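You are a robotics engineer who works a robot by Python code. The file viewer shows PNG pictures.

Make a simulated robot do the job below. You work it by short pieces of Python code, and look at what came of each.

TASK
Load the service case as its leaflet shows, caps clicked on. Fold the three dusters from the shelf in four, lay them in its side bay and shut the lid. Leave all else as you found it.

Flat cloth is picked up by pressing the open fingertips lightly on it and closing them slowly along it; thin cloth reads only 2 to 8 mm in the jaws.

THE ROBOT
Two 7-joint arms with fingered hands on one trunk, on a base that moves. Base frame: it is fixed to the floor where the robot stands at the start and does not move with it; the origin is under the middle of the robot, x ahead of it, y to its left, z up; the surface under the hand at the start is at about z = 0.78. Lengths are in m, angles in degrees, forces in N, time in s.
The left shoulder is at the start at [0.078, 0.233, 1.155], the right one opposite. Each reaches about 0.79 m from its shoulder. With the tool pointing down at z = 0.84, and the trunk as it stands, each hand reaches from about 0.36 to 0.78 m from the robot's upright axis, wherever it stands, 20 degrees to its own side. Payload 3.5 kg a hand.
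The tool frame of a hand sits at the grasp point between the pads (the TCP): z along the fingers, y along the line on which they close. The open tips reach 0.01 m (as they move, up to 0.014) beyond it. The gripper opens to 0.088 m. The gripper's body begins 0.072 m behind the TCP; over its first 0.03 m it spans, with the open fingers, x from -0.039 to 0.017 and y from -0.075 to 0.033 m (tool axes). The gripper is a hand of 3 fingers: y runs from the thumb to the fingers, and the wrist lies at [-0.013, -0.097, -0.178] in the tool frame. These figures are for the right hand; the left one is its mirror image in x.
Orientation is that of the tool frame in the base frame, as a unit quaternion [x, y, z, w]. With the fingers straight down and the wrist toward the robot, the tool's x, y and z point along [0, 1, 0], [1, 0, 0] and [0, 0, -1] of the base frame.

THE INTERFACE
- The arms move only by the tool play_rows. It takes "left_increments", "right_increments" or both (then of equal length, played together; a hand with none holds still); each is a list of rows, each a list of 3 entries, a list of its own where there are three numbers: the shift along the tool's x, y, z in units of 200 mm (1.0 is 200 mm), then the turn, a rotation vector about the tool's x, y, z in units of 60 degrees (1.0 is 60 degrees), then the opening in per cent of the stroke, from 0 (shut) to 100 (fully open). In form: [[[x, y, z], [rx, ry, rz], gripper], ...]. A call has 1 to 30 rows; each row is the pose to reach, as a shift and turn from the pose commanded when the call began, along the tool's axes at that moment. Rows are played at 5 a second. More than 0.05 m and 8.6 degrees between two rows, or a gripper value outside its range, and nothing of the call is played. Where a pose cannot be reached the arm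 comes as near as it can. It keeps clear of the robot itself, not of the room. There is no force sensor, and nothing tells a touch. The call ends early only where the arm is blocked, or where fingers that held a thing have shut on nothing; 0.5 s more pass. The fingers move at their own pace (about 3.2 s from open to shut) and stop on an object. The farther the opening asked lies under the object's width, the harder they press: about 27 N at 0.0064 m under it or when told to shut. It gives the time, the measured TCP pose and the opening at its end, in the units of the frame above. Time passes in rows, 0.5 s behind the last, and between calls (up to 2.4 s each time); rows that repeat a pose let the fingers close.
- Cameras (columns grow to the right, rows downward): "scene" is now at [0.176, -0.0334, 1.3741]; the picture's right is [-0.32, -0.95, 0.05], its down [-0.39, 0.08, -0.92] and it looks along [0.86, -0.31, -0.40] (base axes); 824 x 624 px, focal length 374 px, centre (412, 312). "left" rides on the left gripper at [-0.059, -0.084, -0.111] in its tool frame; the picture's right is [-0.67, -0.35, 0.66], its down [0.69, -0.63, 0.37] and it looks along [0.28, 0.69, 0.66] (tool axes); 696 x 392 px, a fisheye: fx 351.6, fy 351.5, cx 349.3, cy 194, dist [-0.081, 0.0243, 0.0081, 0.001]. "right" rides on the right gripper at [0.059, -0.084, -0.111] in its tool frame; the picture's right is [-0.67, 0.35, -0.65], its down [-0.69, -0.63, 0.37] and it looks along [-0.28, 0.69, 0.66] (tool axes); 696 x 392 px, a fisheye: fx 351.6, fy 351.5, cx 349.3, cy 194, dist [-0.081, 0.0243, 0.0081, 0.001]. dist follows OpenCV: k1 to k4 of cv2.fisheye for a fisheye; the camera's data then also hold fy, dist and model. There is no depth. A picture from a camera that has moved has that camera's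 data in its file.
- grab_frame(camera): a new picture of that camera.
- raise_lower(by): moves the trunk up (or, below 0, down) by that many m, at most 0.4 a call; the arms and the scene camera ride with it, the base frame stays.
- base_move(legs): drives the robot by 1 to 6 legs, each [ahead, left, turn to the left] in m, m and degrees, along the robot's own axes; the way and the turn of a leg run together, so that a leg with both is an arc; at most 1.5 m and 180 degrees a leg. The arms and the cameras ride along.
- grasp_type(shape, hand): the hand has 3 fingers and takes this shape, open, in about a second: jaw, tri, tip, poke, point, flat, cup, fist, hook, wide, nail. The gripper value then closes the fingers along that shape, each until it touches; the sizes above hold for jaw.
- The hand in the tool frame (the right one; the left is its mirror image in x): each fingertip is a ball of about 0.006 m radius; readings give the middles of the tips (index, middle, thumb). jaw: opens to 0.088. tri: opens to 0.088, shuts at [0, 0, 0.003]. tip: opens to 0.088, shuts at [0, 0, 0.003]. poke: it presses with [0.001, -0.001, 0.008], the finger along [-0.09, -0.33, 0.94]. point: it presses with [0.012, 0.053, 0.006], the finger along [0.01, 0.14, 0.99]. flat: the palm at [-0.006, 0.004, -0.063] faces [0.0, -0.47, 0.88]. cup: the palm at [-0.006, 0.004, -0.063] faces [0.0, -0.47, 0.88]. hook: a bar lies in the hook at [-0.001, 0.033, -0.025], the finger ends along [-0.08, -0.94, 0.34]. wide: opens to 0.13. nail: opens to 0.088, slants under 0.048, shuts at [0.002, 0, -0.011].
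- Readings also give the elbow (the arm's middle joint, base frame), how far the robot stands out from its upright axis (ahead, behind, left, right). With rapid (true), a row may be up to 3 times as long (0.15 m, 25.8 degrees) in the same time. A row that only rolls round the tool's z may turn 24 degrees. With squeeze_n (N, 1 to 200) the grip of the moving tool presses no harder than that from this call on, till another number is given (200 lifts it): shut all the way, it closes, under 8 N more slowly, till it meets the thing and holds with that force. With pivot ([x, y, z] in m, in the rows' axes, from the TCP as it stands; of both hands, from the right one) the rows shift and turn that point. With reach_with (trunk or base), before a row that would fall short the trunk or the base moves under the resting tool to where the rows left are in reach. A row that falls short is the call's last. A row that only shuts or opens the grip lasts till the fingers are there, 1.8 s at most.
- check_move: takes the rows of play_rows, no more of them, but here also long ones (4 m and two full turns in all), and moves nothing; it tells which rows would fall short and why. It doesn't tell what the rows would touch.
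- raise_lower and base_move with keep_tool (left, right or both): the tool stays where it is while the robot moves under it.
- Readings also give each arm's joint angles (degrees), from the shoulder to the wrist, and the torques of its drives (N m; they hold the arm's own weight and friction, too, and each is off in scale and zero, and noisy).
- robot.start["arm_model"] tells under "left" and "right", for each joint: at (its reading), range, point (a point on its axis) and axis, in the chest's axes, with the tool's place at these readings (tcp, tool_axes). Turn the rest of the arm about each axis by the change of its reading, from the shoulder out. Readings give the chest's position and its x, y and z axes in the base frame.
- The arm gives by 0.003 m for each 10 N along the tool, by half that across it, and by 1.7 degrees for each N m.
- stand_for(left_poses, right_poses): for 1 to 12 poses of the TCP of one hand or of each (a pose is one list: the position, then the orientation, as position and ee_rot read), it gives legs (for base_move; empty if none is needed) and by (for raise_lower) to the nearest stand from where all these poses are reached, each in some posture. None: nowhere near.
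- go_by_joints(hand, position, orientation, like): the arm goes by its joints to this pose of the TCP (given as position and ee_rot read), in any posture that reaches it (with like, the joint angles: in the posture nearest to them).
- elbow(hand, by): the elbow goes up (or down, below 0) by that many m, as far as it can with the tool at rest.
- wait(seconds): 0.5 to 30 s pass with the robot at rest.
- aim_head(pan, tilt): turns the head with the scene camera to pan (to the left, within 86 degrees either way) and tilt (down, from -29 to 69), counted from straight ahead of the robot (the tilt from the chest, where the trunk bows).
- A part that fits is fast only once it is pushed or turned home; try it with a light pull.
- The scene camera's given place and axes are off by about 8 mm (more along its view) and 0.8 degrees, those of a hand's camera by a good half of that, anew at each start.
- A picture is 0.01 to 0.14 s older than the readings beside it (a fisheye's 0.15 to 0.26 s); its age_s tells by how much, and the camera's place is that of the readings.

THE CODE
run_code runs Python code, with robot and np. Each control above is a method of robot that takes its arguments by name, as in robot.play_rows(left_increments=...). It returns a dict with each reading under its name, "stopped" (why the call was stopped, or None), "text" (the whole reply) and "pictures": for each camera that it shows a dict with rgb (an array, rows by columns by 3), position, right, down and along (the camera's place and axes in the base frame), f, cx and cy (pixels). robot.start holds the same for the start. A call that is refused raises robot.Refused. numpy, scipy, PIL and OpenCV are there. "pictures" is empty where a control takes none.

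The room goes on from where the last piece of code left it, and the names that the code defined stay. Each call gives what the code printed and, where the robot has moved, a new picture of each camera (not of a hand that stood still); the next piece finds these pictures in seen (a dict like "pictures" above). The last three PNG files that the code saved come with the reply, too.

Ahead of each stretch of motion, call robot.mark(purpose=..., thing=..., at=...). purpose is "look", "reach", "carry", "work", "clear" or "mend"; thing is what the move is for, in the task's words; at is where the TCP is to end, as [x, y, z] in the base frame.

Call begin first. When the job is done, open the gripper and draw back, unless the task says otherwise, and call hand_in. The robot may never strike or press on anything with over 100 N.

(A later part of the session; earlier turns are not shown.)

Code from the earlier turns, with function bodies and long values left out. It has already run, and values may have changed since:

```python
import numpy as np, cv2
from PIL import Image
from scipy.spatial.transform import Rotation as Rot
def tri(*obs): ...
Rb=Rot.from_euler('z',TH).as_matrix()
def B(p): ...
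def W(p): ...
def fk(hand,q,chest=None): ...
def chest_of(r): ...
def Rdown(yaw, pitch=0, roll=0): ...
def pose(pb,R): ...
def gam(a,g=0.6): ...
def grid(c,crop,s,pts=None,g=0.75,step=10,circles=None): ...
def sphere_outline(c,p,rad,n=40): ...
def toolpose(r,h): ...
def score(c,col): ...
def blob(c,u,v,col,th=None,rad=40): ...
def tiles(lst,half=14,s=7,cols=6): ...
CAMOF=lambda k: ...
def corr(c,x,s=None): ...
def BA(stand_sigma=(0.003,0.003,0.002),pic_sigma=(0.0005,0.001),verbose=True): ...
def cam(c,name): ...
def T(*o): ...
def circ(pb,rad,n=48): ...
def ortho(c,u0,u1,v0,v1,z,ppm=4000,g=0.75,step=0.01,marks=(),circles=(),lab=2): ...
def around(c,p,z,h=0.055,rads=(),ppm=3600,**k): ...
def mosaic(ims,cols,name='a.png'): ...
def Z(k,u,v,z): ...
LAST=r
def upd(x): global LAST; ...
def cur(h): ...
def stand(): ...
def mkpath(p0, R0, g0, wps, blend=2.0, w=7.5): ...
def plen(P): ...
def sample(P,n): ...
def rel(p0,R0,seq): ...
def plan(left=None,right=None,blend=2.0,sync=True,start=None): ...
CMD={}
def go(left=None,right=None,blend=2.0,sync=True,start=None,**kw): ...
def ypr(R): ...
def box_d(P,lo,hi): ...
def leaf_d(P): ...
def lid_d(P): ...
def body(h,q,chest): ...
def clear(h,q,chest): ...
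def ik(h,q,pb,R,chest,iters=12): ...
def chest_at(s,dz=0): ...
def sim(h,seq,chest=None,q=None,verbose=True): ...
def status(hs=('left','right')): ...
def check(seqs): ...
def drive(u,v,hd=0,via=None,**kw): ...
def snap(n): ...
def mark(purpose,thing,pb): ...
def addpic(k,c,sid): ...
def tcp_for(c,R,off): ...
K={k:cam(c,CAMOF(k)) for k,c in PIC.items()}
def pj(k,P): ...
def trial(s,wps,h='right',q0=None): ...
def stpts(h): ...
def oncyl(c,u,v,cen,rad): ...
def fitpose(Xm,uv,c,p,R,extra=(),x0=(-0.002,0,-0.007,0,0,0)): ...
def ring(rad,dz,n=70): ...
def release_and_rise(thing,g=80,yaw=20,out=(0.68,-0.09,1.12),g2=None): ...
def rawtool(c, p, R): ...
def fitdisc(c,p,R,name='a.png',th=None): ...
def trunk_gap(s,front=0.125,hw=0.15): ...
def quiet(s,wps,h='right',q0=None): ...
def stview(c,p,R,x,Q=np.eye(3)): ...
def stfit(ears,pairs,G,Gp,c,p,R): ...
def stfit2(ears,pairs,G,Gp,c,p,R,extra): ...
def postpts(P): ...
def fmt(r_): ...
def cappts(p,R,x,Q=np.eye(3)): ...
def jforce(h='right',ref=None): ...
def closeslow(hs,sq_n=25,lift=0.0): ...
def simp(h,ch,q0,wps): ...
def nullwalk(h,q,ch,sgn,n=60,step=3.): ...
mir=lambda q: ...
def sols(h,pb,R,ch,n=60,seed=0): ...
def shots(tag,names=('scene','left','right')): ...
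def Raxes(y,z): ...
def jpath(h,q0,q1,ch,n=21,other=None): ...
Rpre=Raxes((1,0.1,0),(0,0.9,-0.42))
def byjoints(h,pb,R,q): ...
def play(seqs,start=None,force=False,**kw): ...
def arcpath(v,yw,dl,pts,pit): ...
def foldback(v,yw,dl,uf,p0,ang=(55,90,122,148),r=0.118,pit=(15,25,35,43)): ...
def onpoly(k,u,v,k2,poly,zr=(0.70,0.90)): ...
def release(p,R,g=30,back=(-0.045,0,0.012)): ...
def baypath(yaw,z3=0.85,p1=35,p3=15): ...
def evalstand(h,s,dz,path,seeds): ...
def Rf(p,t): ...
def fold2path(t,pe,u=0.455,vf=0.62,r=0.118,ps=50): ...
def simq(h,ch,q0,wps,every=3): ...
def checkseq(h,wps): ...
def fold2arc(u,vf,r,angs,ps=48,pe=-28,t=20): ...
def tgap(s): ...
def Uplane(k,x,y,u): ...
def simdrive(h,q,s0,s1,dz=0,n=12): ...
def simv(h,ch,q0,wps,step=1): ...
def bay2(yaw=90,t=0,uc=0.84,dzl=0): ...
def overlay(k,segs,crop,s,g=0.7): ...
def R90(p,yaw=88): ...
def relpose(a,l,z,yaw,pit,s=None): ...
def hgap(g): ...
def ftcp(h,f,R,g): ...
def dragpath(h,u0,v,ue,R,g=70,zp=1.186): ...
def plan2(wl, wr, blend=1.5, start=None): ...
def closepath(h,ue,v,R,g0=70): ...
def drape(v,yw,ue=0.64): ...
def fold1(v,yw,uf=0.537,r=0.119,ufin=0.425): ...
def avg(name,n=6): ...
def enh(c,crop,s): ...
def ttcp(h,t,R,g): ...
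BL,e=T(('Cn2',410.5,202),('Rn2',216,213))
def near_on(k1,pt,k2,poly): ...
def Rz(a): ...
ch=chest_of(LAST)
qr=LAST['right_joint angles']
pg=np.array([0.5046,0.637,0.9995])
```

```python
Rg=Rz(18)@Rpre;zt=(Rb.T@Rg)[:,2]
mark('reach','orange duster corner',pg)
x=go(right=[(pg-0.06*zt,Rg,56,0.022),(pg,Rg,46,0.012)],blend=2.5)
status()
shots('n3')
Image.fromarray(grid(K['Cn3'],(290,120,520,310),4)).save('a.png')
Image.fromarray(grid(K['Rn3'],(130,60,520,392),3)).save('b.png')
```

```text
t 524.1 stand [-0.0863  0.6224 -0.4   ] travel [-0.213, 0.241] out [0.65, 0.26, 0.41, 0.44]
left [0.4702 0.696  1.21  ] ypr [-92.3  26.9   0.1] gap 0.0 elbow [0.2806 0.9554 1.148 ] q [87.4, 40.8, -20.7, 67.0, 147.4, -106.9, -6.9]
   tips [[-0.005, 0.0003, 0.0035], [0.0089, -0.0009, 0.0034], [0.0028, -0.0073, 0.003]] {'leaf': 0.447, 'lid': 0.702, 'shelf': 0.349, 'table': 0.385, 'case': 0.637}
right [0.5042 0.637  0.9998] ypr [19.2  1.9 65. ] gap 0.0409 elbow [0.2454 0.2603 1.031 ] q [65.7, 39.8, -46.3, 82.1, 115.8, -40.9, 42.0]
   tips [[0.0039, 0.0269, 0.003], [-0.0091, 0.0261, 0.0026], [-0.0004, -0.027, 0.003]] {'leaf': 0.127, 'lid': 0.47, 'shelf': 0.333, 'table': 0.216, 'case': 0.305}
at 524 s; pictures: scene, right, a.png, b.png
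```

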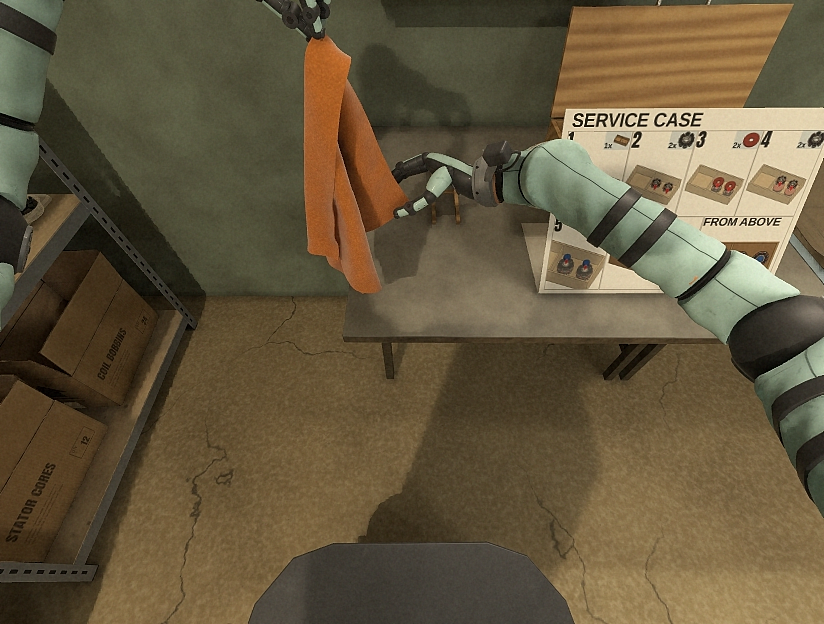

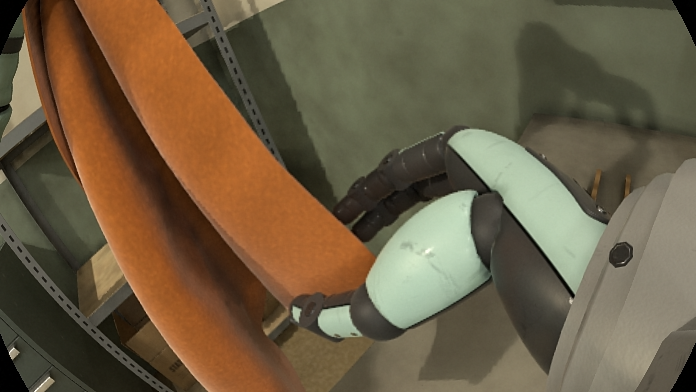

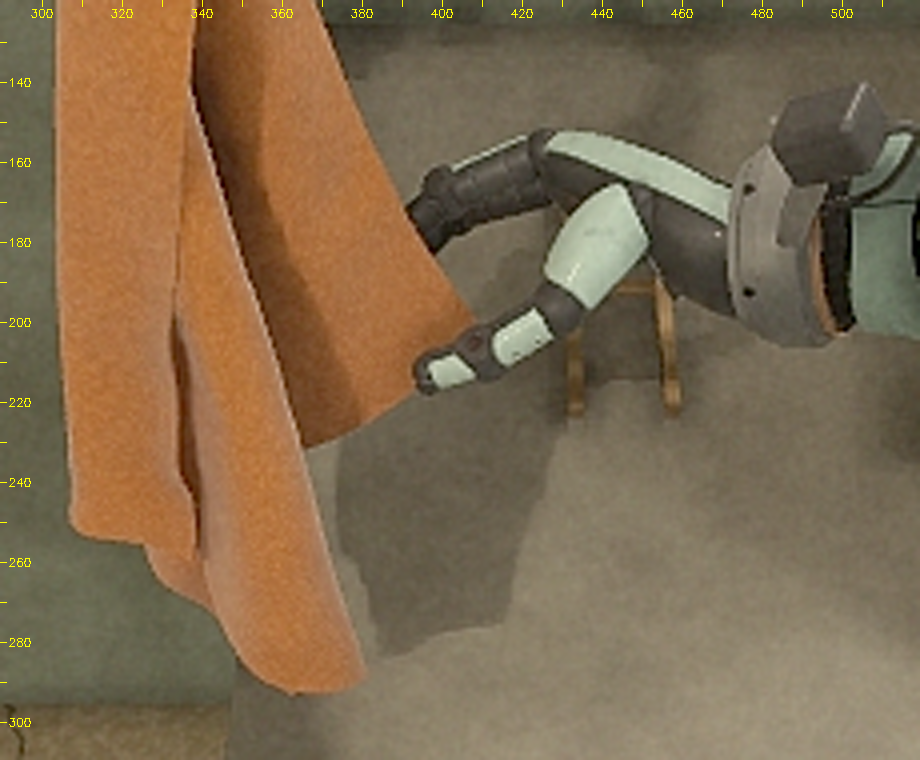

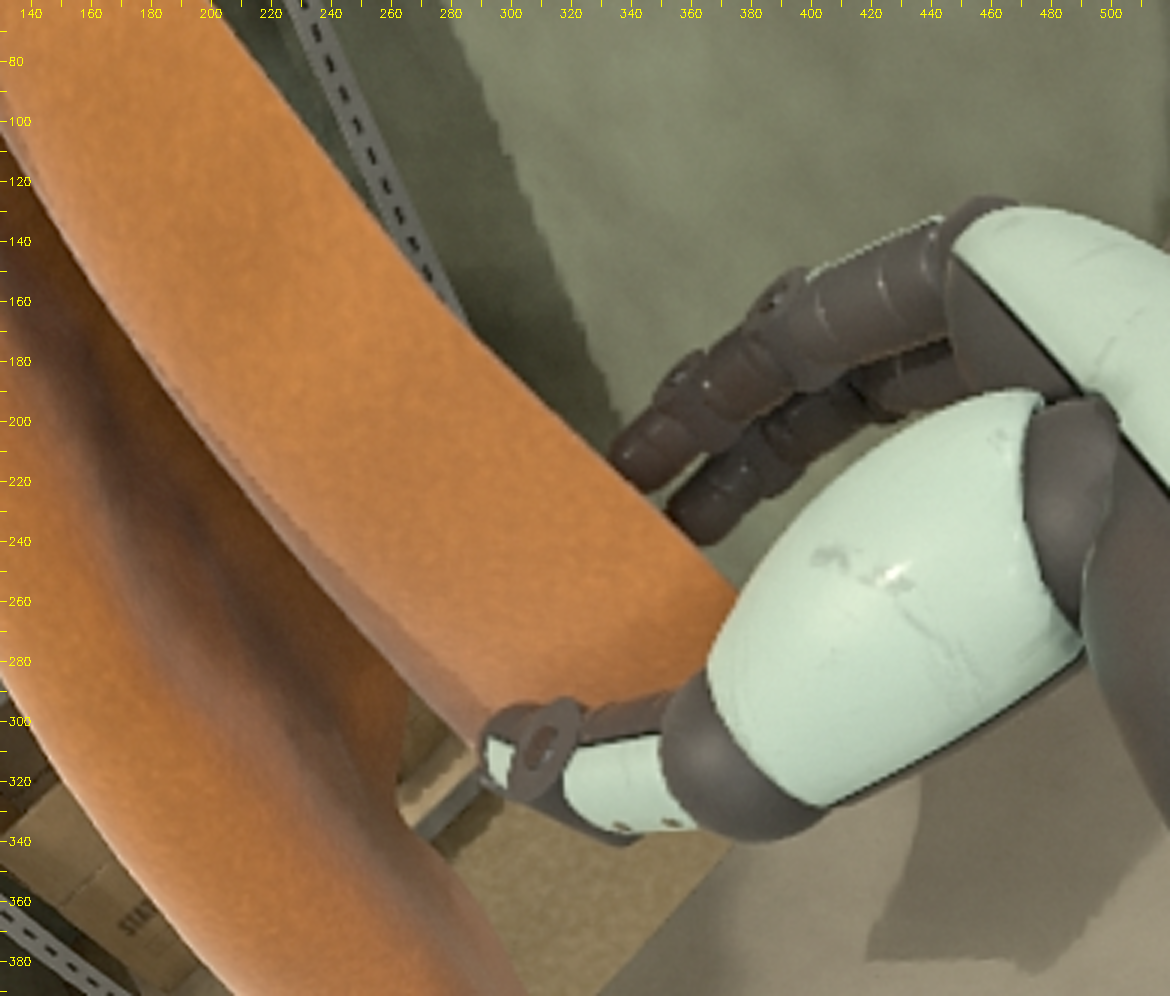

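```python
wr=[(pg,Rg,0,0.01,7),(None,None,0,0.01,2),((0.495,0.585,1.07),Rdown(12,8,42),0,0.018),((0.485,0.545,1.15),Rdown(6,15,16),0,0.018),((0.485,0.545,1.21),Rdown(5,20,0),0,0.014)]
pl,Rl=CMD['left']
wl=[(pl,Rl,0,0.01),(None,None,0,0.01),((0.475,0.715,1.20),Rdown(-90,30),0,0.018),((0.48,0.74,1.15),Rdown(-88,36),0,0.018),((0.485,0.70,1.075),Rdown(-85,40),0,0.016)]
s=plan2(wl,wr,blend=1.5,start={'left':CMD['left'],'right':CMD['right']})
print(len(s['left']),[round(float(np.linalg.norm(a[0]-b[0])),3) for a,b in zip(s['left'],s['right'])])
ch=chest_of(LAST)
print(simp('left',ch,LAST['left_joint angles'],wl)[1]);print(simp('right',ch,LAST['right_joint angles'],wr)[1])
mark('mend','orange duster',(0.485,0.545,1.21))
x=play(s,start={'left':CMD['left'],'right':CMD['right']})
status()
```

```text
26 [0.221, 0.221, 0.221, 0.221, 0.221, 0.221, 0.221, 0.221, 0.221, 0.218, 0.208, 0.199, 0.192, 0.187, 0.182, 0.177, 0.175, 0.178, 0.185, 0.191, 0.189, 0.187, 0.189, 0.194, 0.202, 0.206]
err 0.0001 ext 0.522 dq 4 margin J5 17 leaf 0.407 lid 0.671 shelf 0.330 table 0.302 case 0.570 q [ 61  34 -11  79 133 -89 -24] elb [0.24 0.97 1.01]
err 0.0002 ext 0.484 dq 8 margin J4 37 leaf 0.123 lid 0.467 shelf 0.329 table 0.213 case 0.301 q [115  57 -69 103  92 -95  99] elb [0.24 0.26 1.28]
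t 531.7 stand [-0.0863  0.6224 -0.4   ] travel [-0.213, 0.241] out [0.62, 0.26, 0.43, 0.42]
left [0.4845 0.701  1.0756] ypr [-85.1  40.2   0.1] gap 0.0 elbow [0.2408 0.9729 1.011 ] q [60.6, 34.8, -10.9, 80.2, 133.6, -88.4, -23.4]
   tips [[-0.005, 0.0003, 0.0035], [0.0089, -0.0009, 0.0034], [0.0028, -0.0073, 0.003]] {'leaf': 0.409, 'lid': 0.675, 'shelf': 0.334, 'table': 0.305, 'case': 0.573}
right [0.4853 0.5475 1.2085] ypr [ 5.1 19.7 -0.1] gap 0.0015 elbow [0.2365 0.2585 1.278 ] q [115.0, 56.4, -68.0, 102.9, 92.5, -96.6, 99.0]
   tips [[0.005, 0.0064, 0.0028], [-0.0107, 0.0017, 0.0006], [0.0022, -0.0011, 0.0005]] {'leaf': 0.331, 'lid': 0.624, 'shelf': 0.396, 'table': 0.46, 'case': 0.532}
at 532 s; pictures: scene, right, left
```

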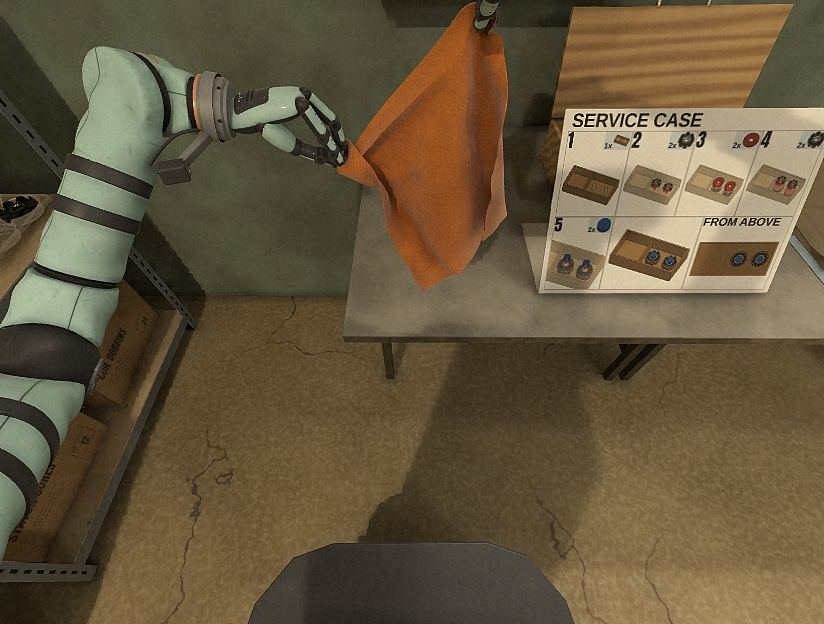

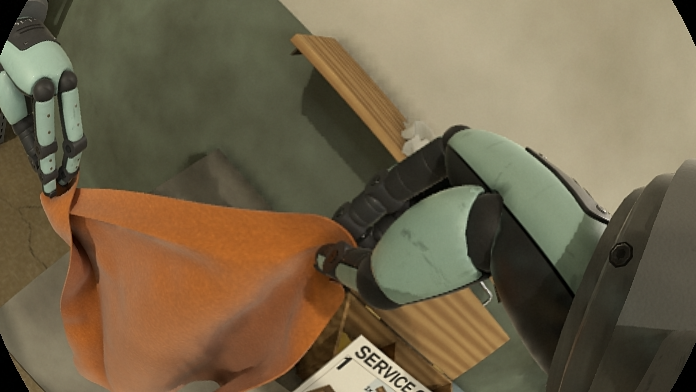

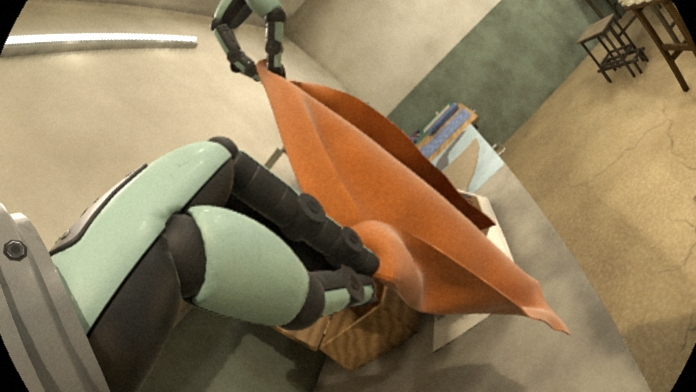

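```python
RpreL=Raxes((1,0,0),(0,-0.906,-0.423))
pl,Rl=CMD['left']
wl=[(pl,Rl,0,0.01),(pl+[0,0.002,0],Rl,16,0.01,2),(pl+[0,0.012,0.008],Rl,34,0.01,3),((0.48,0.755,1.075),Rot.from_matrix(np.array([Rl,Rz(-15)@RpreL])).mean().as_matrix(),50,0.016),((0.475,0.765,1.02),Rz(-15)@RpreL,56,0.016)]
ch=chest_of(LAST)
print(simp('left',ch,LAST['left_joint angles'],wl)[1])
mark('clear','orange duster',(0.475,0.765,1.02))
x=go(left=wl,blend=1.5)
upd(robot.wait(seconds=0.8))
status()
shots('n4')
Image.fromarray(grid(K['Cn4'],(270,0,620,330),3)).save('a.png')
Image.fromarray(grid(K['Ln4'],(276,0,696,392),3)).save('b.png')
```

```text
err 0.0001 ext 0.490 dq 6 margin J5 29 leaf 0.408 lid 0.672 shelf 0.331 table 0.259 case 0.571 q [ 47  54 -22  92 124 -59  45] elb [0.17 1.07 1.01]
t 537.5 stand [-0.0863  0.6224 -0.4   ] travel [-0.213, 0.241] out [0.62, 0.26, 0.52, 0.42]
left [0.4759 0.7649 1.02  ] ypr [-15.3   0.2 -64.7] gap 0.0473 elbow [0.1702 1.0648 1.01  ] q [46.4, 53.5, -21.1, 92.7, 123.9, -60.3, 45.1]
   tips [[-0.004, 0.0298, 0.0029], [0.0098, 0.0296, 0.0025], [-0.0003, -0.0307, 0.0016]] {'leaf': 0.469, 'lid': 0.721, 'shelf': 0.38, 'table': 0.263, 'case': 0.616}
right [0.485  0.5466 1.21  ] ypr [ 5.1 19.8 -0.1] gap 0.0015 elbow [0.2356 0.2574 1.279 ] q [114.7, 56.6, -67.9, 103.1, 92.4, -96.4, 98.9]
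   tips [[0.005, 0.0064, 0.0028], [-0.0107, 0.0017, 0.0006], [0.0022, -0.0011, 0.0005]] {'leaf': 0.332, 'lid': 0.625, 'shelf': 0.397, 'table': 0.461, 'case': 0.533}
at 538 s; pictures: scene, left, a.png, b.png
```

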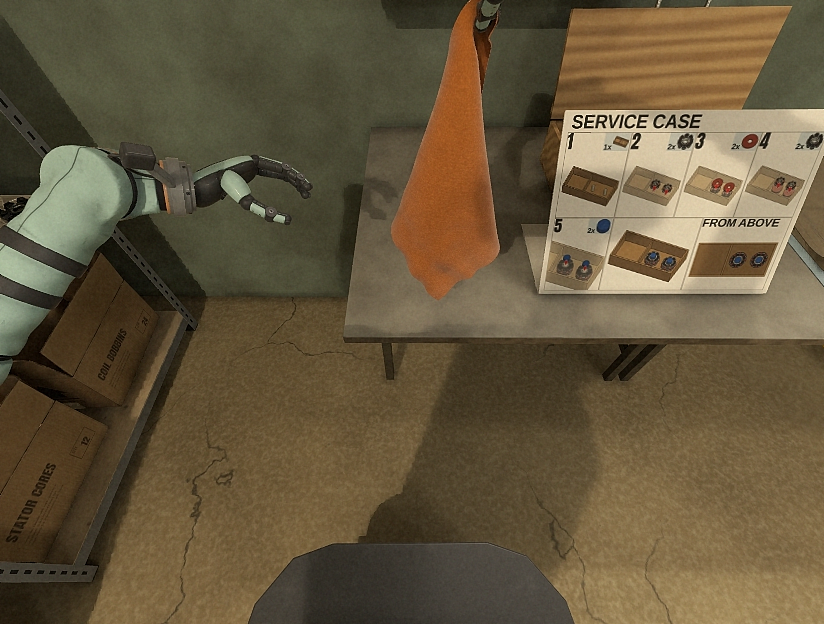

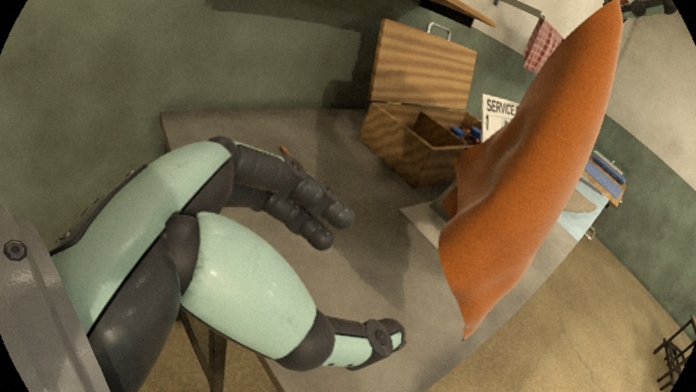

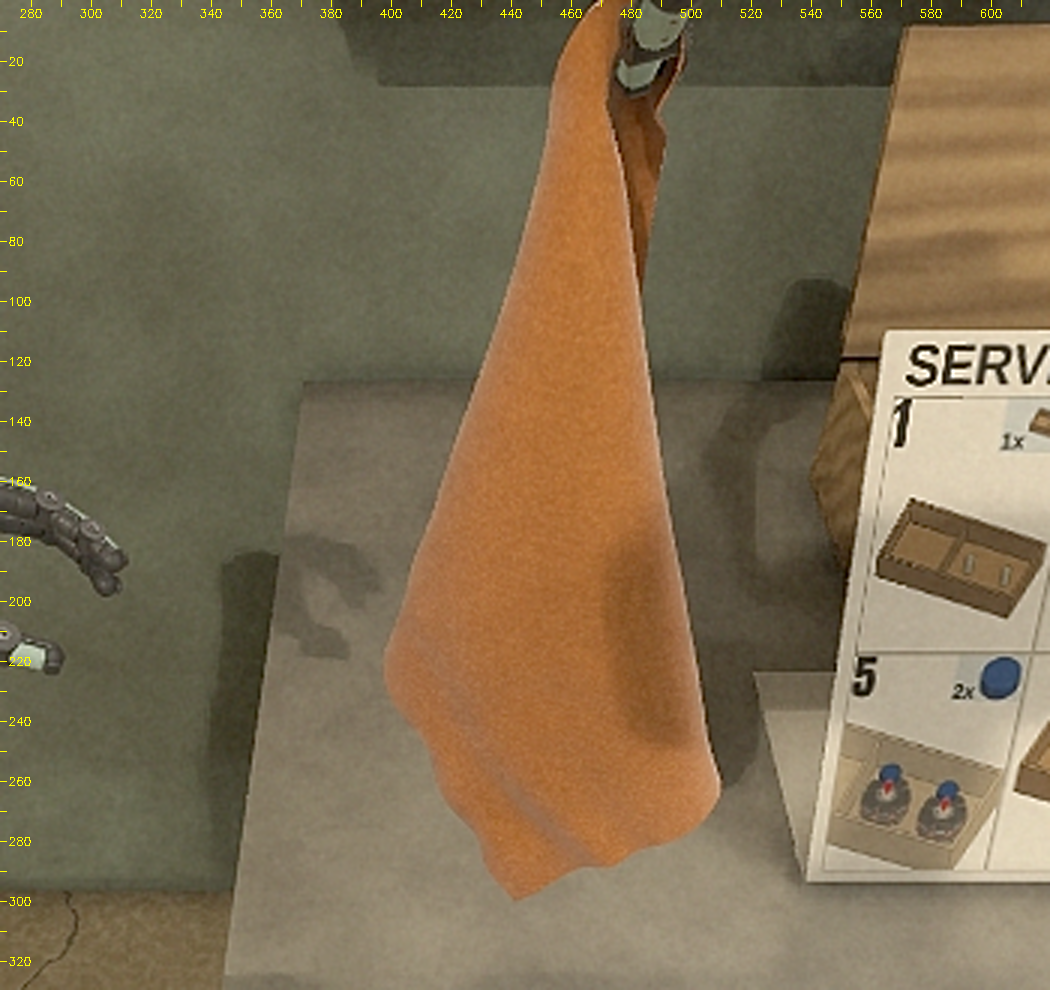

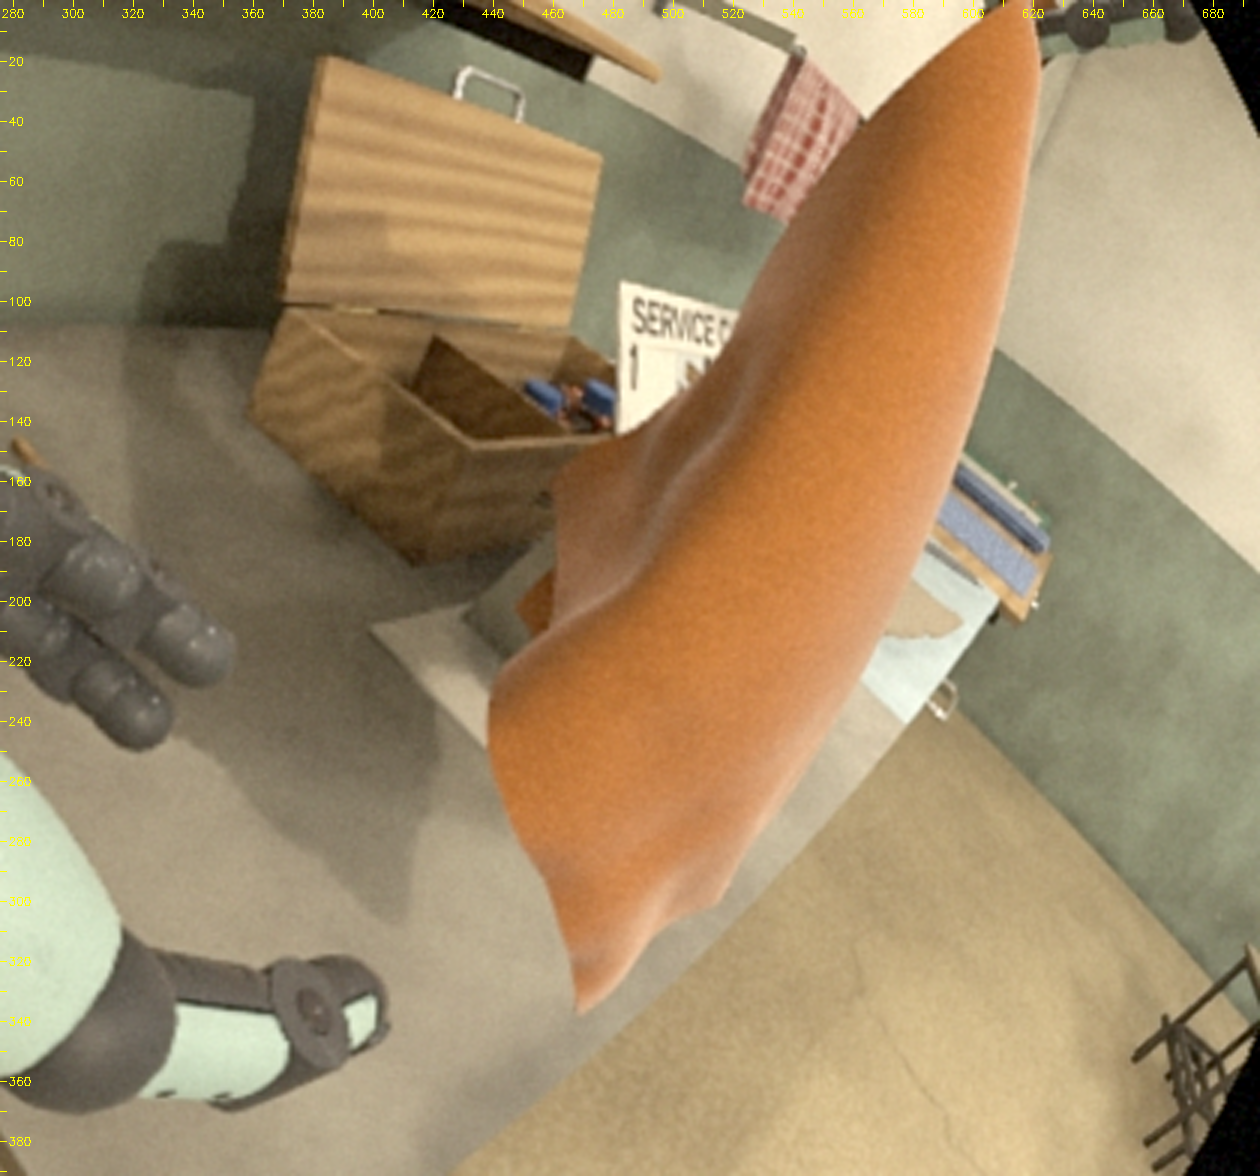

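```python
ch=chest_of(LAST)
w=[((0.48,0.56,1.21),Rdown(88,27),0,0.012,12)]
print(simp('right',ch,LAST['right_joint angles'],w)[1])
mark('mend','orange duster',(0.48,0.56,1.21))
x=go(right=w)
upd(robot.wait(seconds=0.5))
status()
shots('n5')
Image.fromarray(grid(K['Cn5'],(270,0,620,330),3)).save('a.png')
Image.fromarray(grid(K['Ln5'],(276,0,696,392),3)).save('b.png')
```

```text
err 0.0001 ext 0.523 dq 12 margin J5 13 leaf 0.264 lid 0.516 shelf 0.326 table 0.359 case 0.459 q [ 93  46 -38  66 151 -91 -16] elb [0.27 0.27 1.18]
t 542.2 stand [-0.0863  0.6224 -0.4   ] travel [-0.213, 0.241] out [0.62, 0.26, 0.52, 0.43]
left [0.4759 0.7648 1.02  ] ypr [-15.3   0.2 -64.7] gap 0.0473 elbow [0.1702 1.0648 1.011 ] q [46.4, 53.5, -21.1, 92.8, 123.9, -60.3, 45.1]
   tips [[-0.004, 0.0298, 0.0029], [0.0098, 0.0296, 0.0025], [-0.0003, -0.0307, 0.0016]] {'leaf': 0.469, 'lid': 0.721, 'shelf': 0.38, 'table': 0.262, 'case': 0.616}
right [0.4801 0.5601 1.2098] ypr [88.  27.   0.1] gap 0.0013 elbow [0.2717 0.2697 1.1751] q [92.0, 45.9, -35.8, 67.2, 149.7, -91.8, -14.7]
   tips [[0.0051, 0.0071, 0.0028], [-0.0082, 0.0025, 0.001], [0.0011, -0.0006, -0.0002]] {'leaf': 0.268, 'lid': 0.52, 'shelf': 0.33, 'table': 0.356, 'case': 0.463}
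at 543 s; pictures: scene, right, a.png, b.png
```

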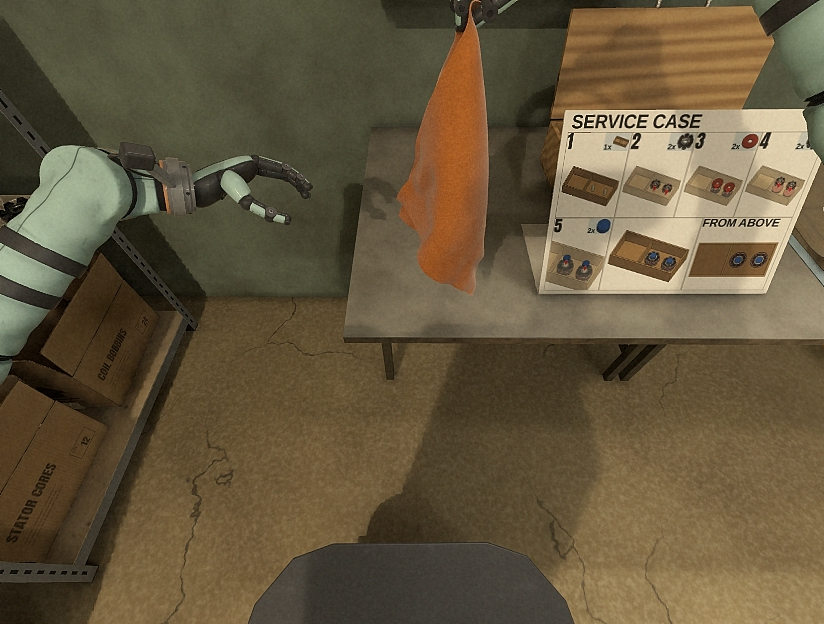

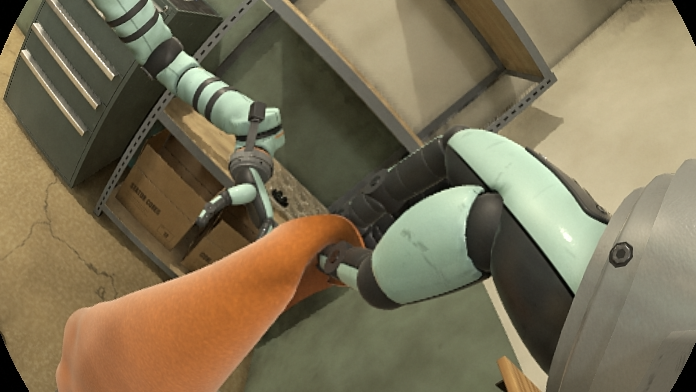

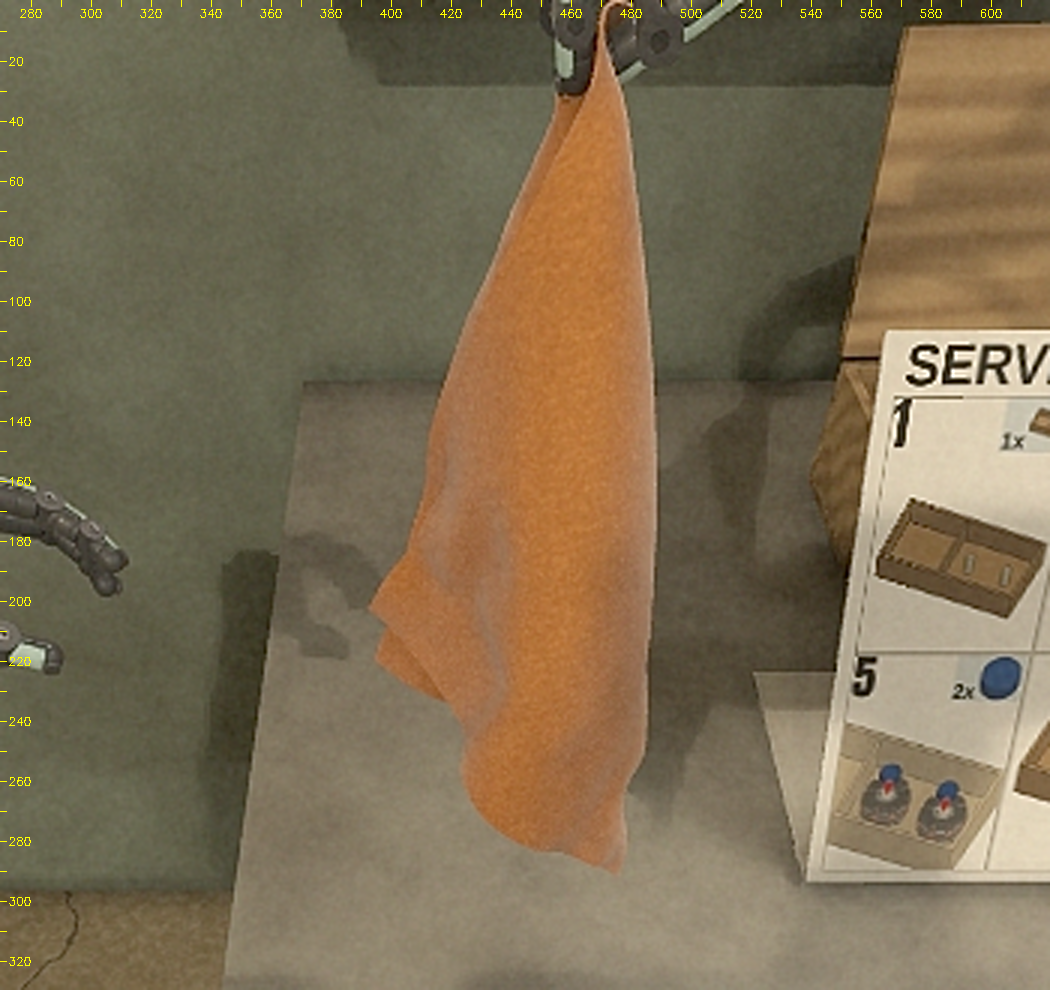

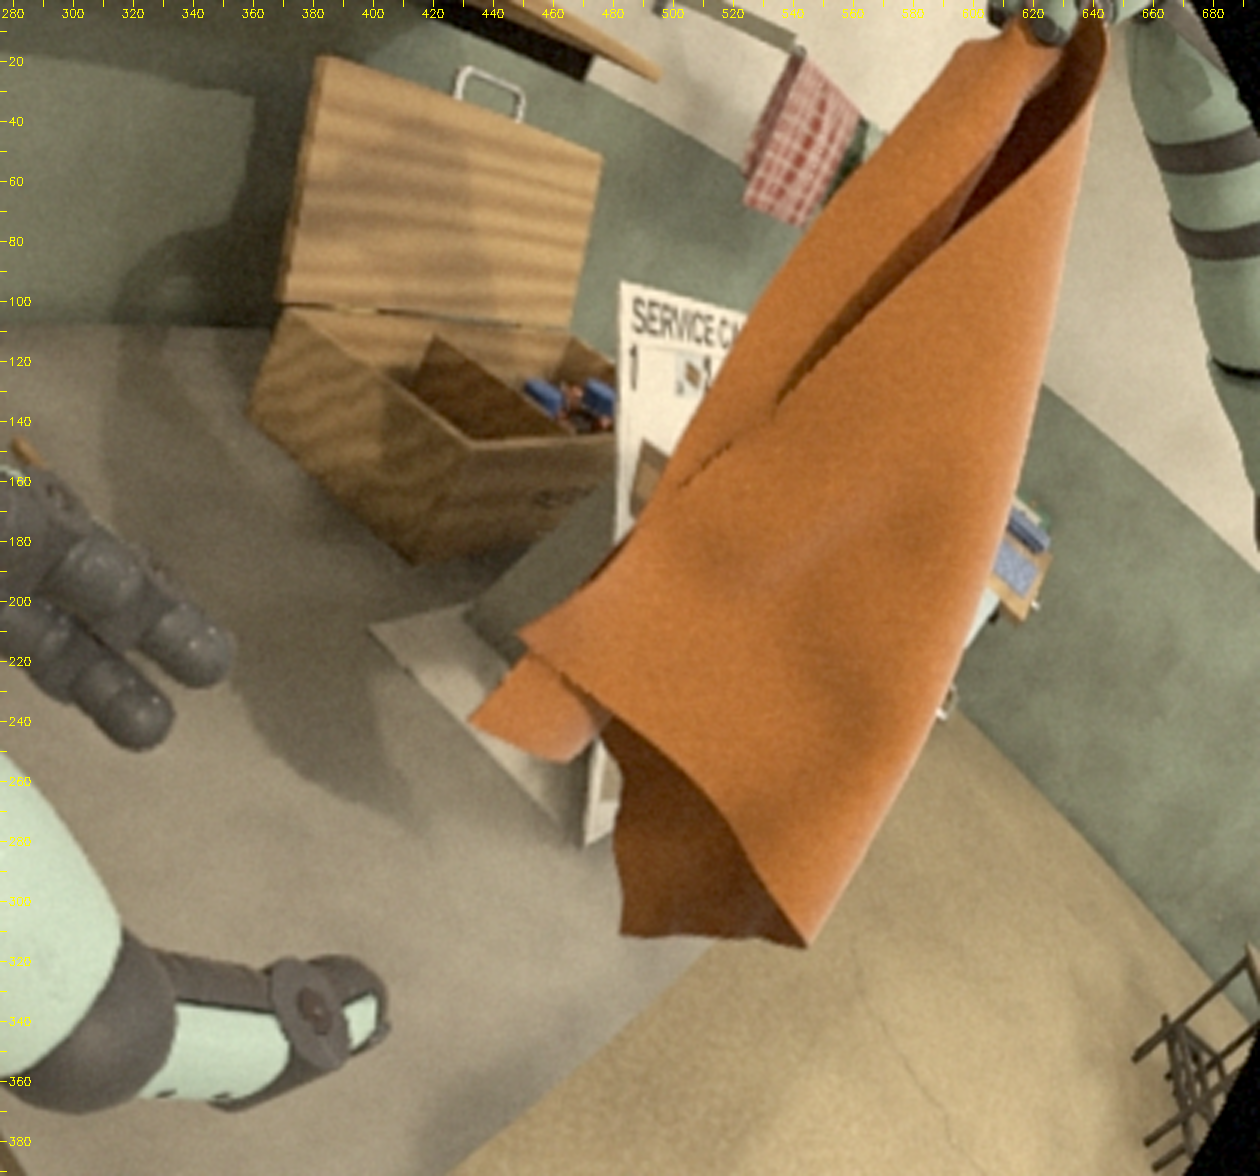

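```python
TL,e=T(('Cn5',393,202),('Ln5',449,211));print('TL',TL,e)
BR,e=T(('Cn5',395,220),('Ln5',432,240));print('BR',BR,e)
print('TL upper',near_on('Cn5',(405,184),'Ln5',[(449,211),(470,196),(487,177),(505,160),(535,134)]))
print('TL lower',near_on('Cn5',(418,233),'Ln5',[(449,211),(480,238),(516,272),(545,314)]))
print('TL lower',near_on('Cn5',(406,217),'Ln5',[(449,211),(480,238),(516,272),(545,314)]))
print('BR lower',near_on('Cn5',(412,231),'Ln5',[(432,240),(462,254),(476,247)]))
print('BR upper',near_on('Cn5',(399,210),'Ln5',[(432,240),(451,218),(470,196)]))
print('lowest',T(('Cn5',476,290),('Ln5',483,311)))
mosaic([grid(K['Cn5'],(380,160,460,260),8),grid(K['Ln5'],(420,165,520,265),8)],2)
```

```text
TL [0.5039 0.639  0.9995] [0.0019 0.0019]
BR [0.5036 0.6373 0.9682] [0.0024 0.0024]
TL upper (np.float64(0.0), array([0.5002, 0.622 , 1.0287]), array([481.9, 182.7]))
TL lower (np.float64(0.0001), array([0.4546, 0.6055, 0.9842]), array([502.5 , 259.25]))
TL lower (np.float64(0.0), array([0.4773, 0.6214, 0.9927]), array([480., 238.]))
BR lower (np.float64(0.0014), array([0.4834, 0.6129, 0.9637]), array([462., 254.]))
BR upper (np.float64(0.0001), array([0.505 , 0.6315, 0.9823]), array([442.925, 227.35 ]))
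lowest (array([0.4462, 0.5136, 0.8669]), array([0.0027, 0.0027]))
at 543 s; pictures: a.png
```

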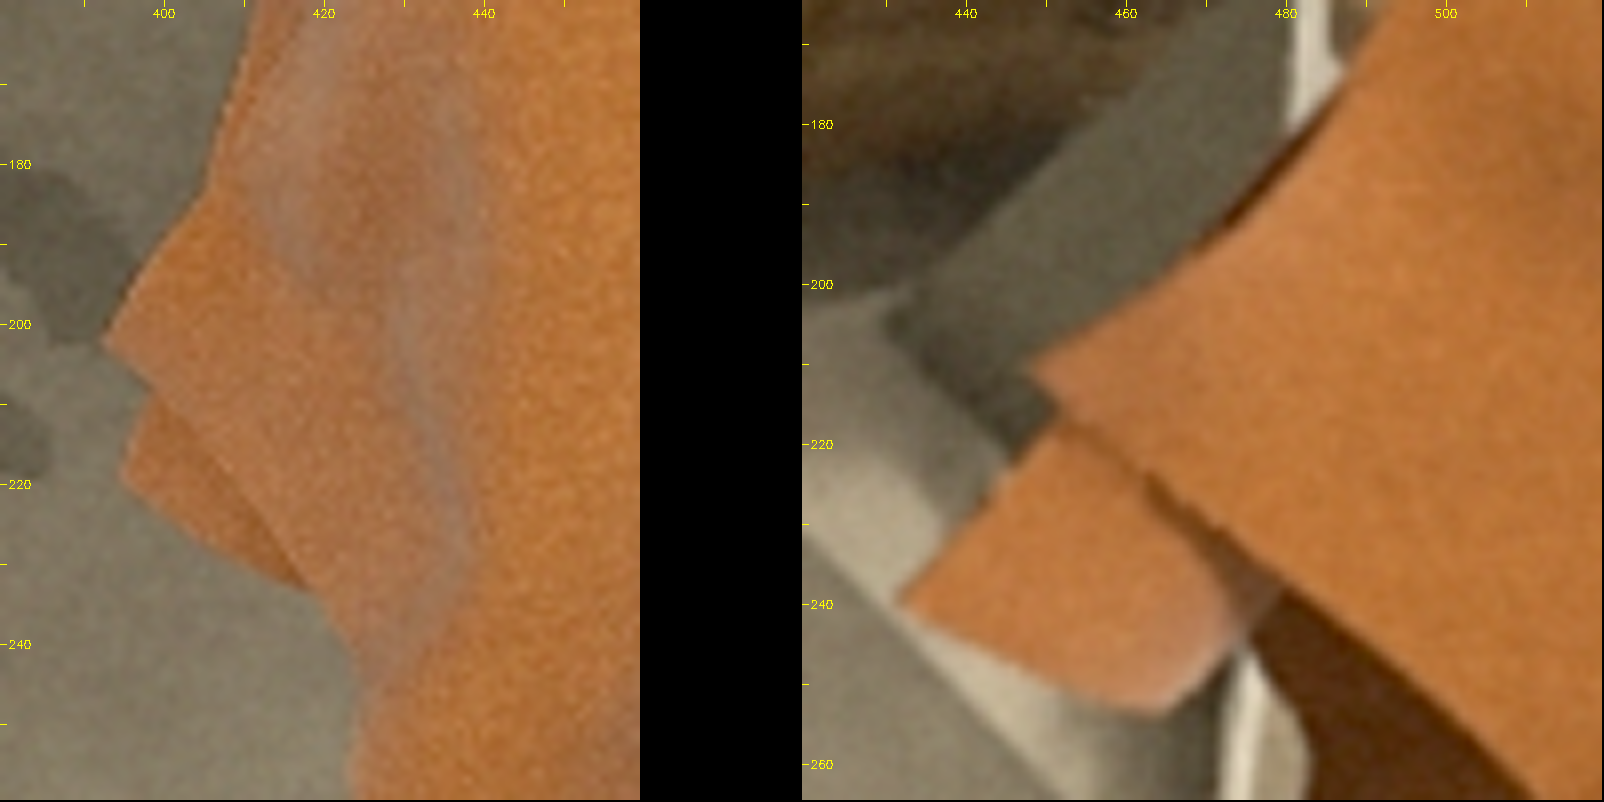

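```python
RgL=Rz(-28)@Raxes((1,0,0),(0,-0.985,-0.174))
w=[((0.458,0.705,0.988),RgL,56,0.02),((0.452,0.657,0.974),RgL,56,0.014),((0.485,0.629,0.974),RgL,56,0.009)]
ch=chest_of(LAST)
print(simp('left',ch,LAST['left_joint angles'],w+[((0.4874,0.6195,1.013),RgL,0,0.01)])[1])
mark('reach','orange duster corner',(0.4874,0.6195,1.013))
x=go(left=w,blend=1.5)
status()
shots('n6')
Image.fromarray(grid(K['Cn6'],(320,130,500,290),6)).save('a.png')
Image.fromarray(grid(K['Ln6'],(200,60,560,392),3)).save('b.png')
```

```text
err 0.0002 ext 0.511 dq 4 margin J5 26 leaf 0.317 lid 0.586 shelf 0.335 table 0.165 case 0.467 q [ 57  30 -27  73 132 -63  36] elb [0.23 0.95 0.98]
t 547.1 stand [-0.0863  0.6224 -0.4   ] travel [-0.213, 0.241] out [0.64, 0.26, 0.41, 0.43]
left [0.4845 0.6297 0.9739] ypr [-27.7  -0.5 -79.9] gap 0.0473 elbow [0.2178 0.9497 0.961 ] q [52.7, 28.9, -26.0, 72.4, 132.0, -64.5, 31.8]
   tips [[-0.004, 0.0298, 0.0029], [0.0098, 0.0296, 0.0025], [-0.0003, -0.0307, 0.0016]] {'leaf': 0.324, 'lid': 0.591, 'shelf': 0.356, 'table': 0.168, 'case': 0.471}
right [0.4806 0.5592 1.2104] ypr [88.  27.   0.1] gap 0.0013 elbow [0.2717 0.2697 1.176 ] q [92.1, 45.9, -35.8, 67.1, 149.8, -91.9, -14.6]
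   tips [[0.0051, 0.0071, 0.0028], [-0.0082, 0.0025, 0.001], [0.0011, -0.0006, -0.0002]] {'leaf': 0.268, 'lid': 0.52, 'shelf': 0.33, 'table': 0.357, 'case': 0.463}
at 548 s; pictures: scene, left, a.png, b.png
```

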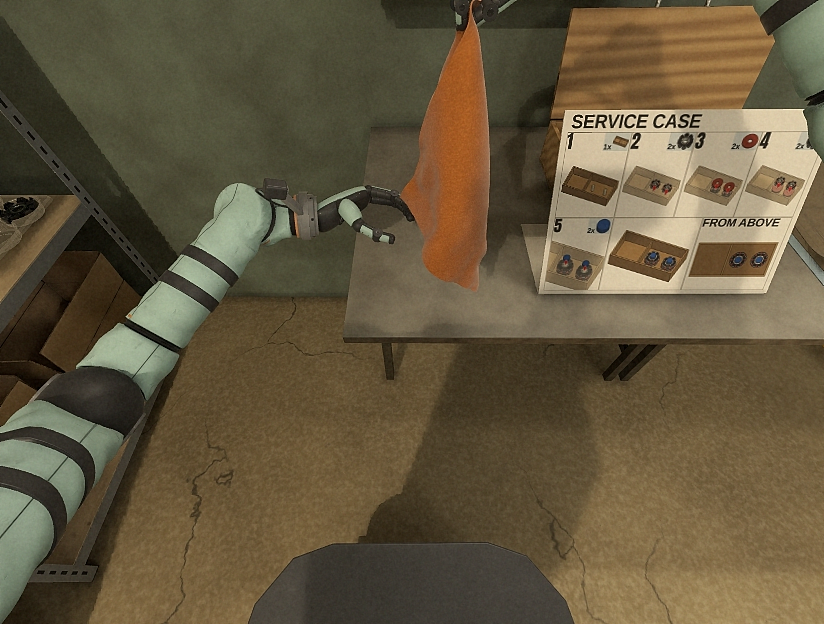

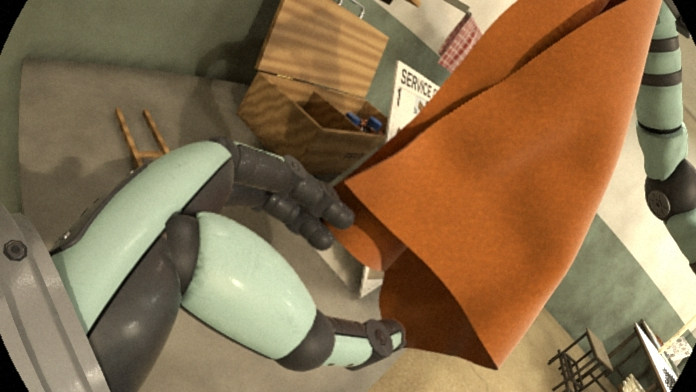

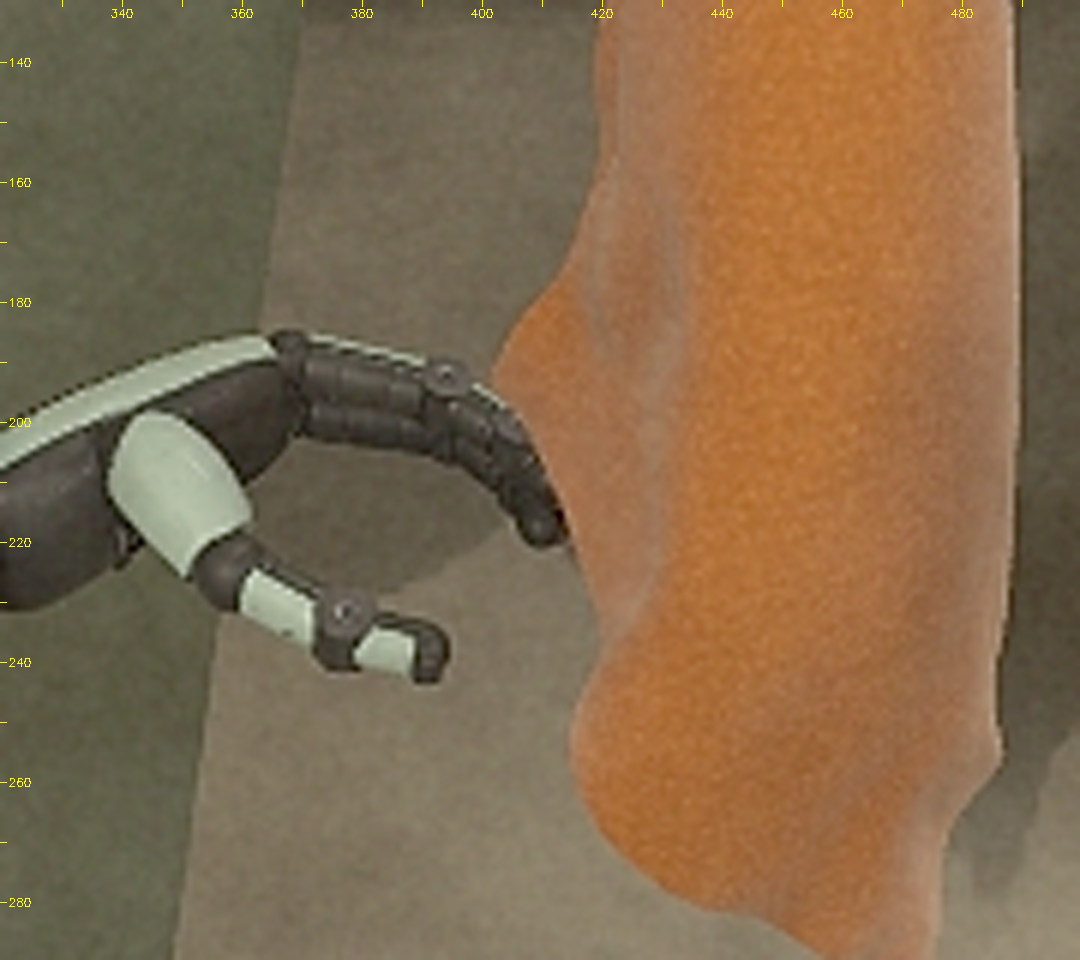

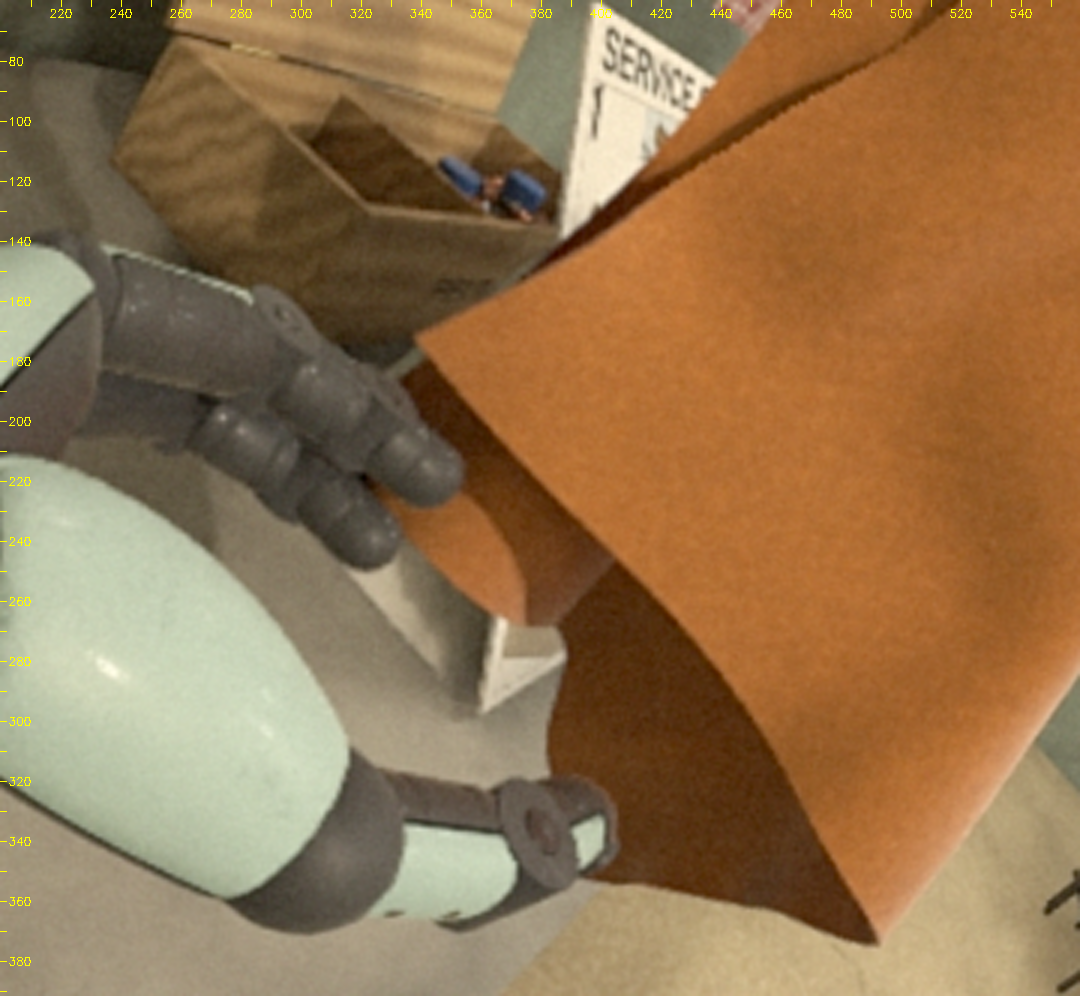

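```python
TL,e=T(('Cn6',401.5,193),('Ln6',338,171));print('TL',TL,e)
p,R=cur('left');M=Rb.T@R
def intool(x,h='left'):
    p,R=cur(h);return np.round((Rb.T@R).T@(np.array(x)-p),4)
print(intool(TL))
poly=[(338,171),(370,208),(404,246),(435,280),(460,318),(492,374)]
for pt in [(408,201),(414,216),(419,231)]:
    r=near_on('Cn6',pt,'Ln6',poly);print(r,intool(r[1]))
for pt in [(406,184),(414,174)]:
    r=near_on('Cn6',pt,'Ln6',[(338,171),(376,152),(410,130),(450,103),(490,80)]);print(r,intool(r[1]))
tips=np.array([[-0.004, 0.0298, 0.0029], [0.0098, 0.0296, 0.0025], [-0.0003, -0.0307, 0.0016]])
P=p+tips@M.T;print(P)
print(pj('Cn6',W(P)),pj('Ln6',W(P)))
```

```text
TL [0.5184 0.627  1.0004] [0.0005 0.0005]
[-0.024   0.031  -0.0178]
(np.float64(0.0), array([0.5087, 0.6179, 0.9948]), array([357.2, 193.2])) [-0.0207  0.0267 -0.0045]
(np.float64(0.0), array([0.483 , 0.6099, 0.9895]), array([398.05, 239.35])) [-0.0186  0.0077  0.0152]
(np.float64(0.0), array([0.4576, 0.6035, 0.9852]), array([435.625, 280.95 ])) [-0.0173 -0.0118  0.0332]
(np.float64(0.0001), array([0.5096, 0.6202, 1.0219]), array([389.6, 143.2])) [-0.0469  0.0262 -0.0117]
(np.float64(0.0), array([0.5064, 0.6095, 1.0394]), array([429.   , 117.175])) [-0.0661  0.0282 -0.004 ]
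[[0.5093 0.6127 0.9771]
 [0.5103 0.6154 0.9636]
 [0.4566 0.6425 0.9742]]
[[411.7816 210.7373]
 [410.0371 217.6191]
 [390.5129 237.918 ]] [[340.8996 219.1587]
 [321.7077 238.0415]
 [386.7111 331.9285]]
at 548 s; pictures: none, as the robot has not moved
```

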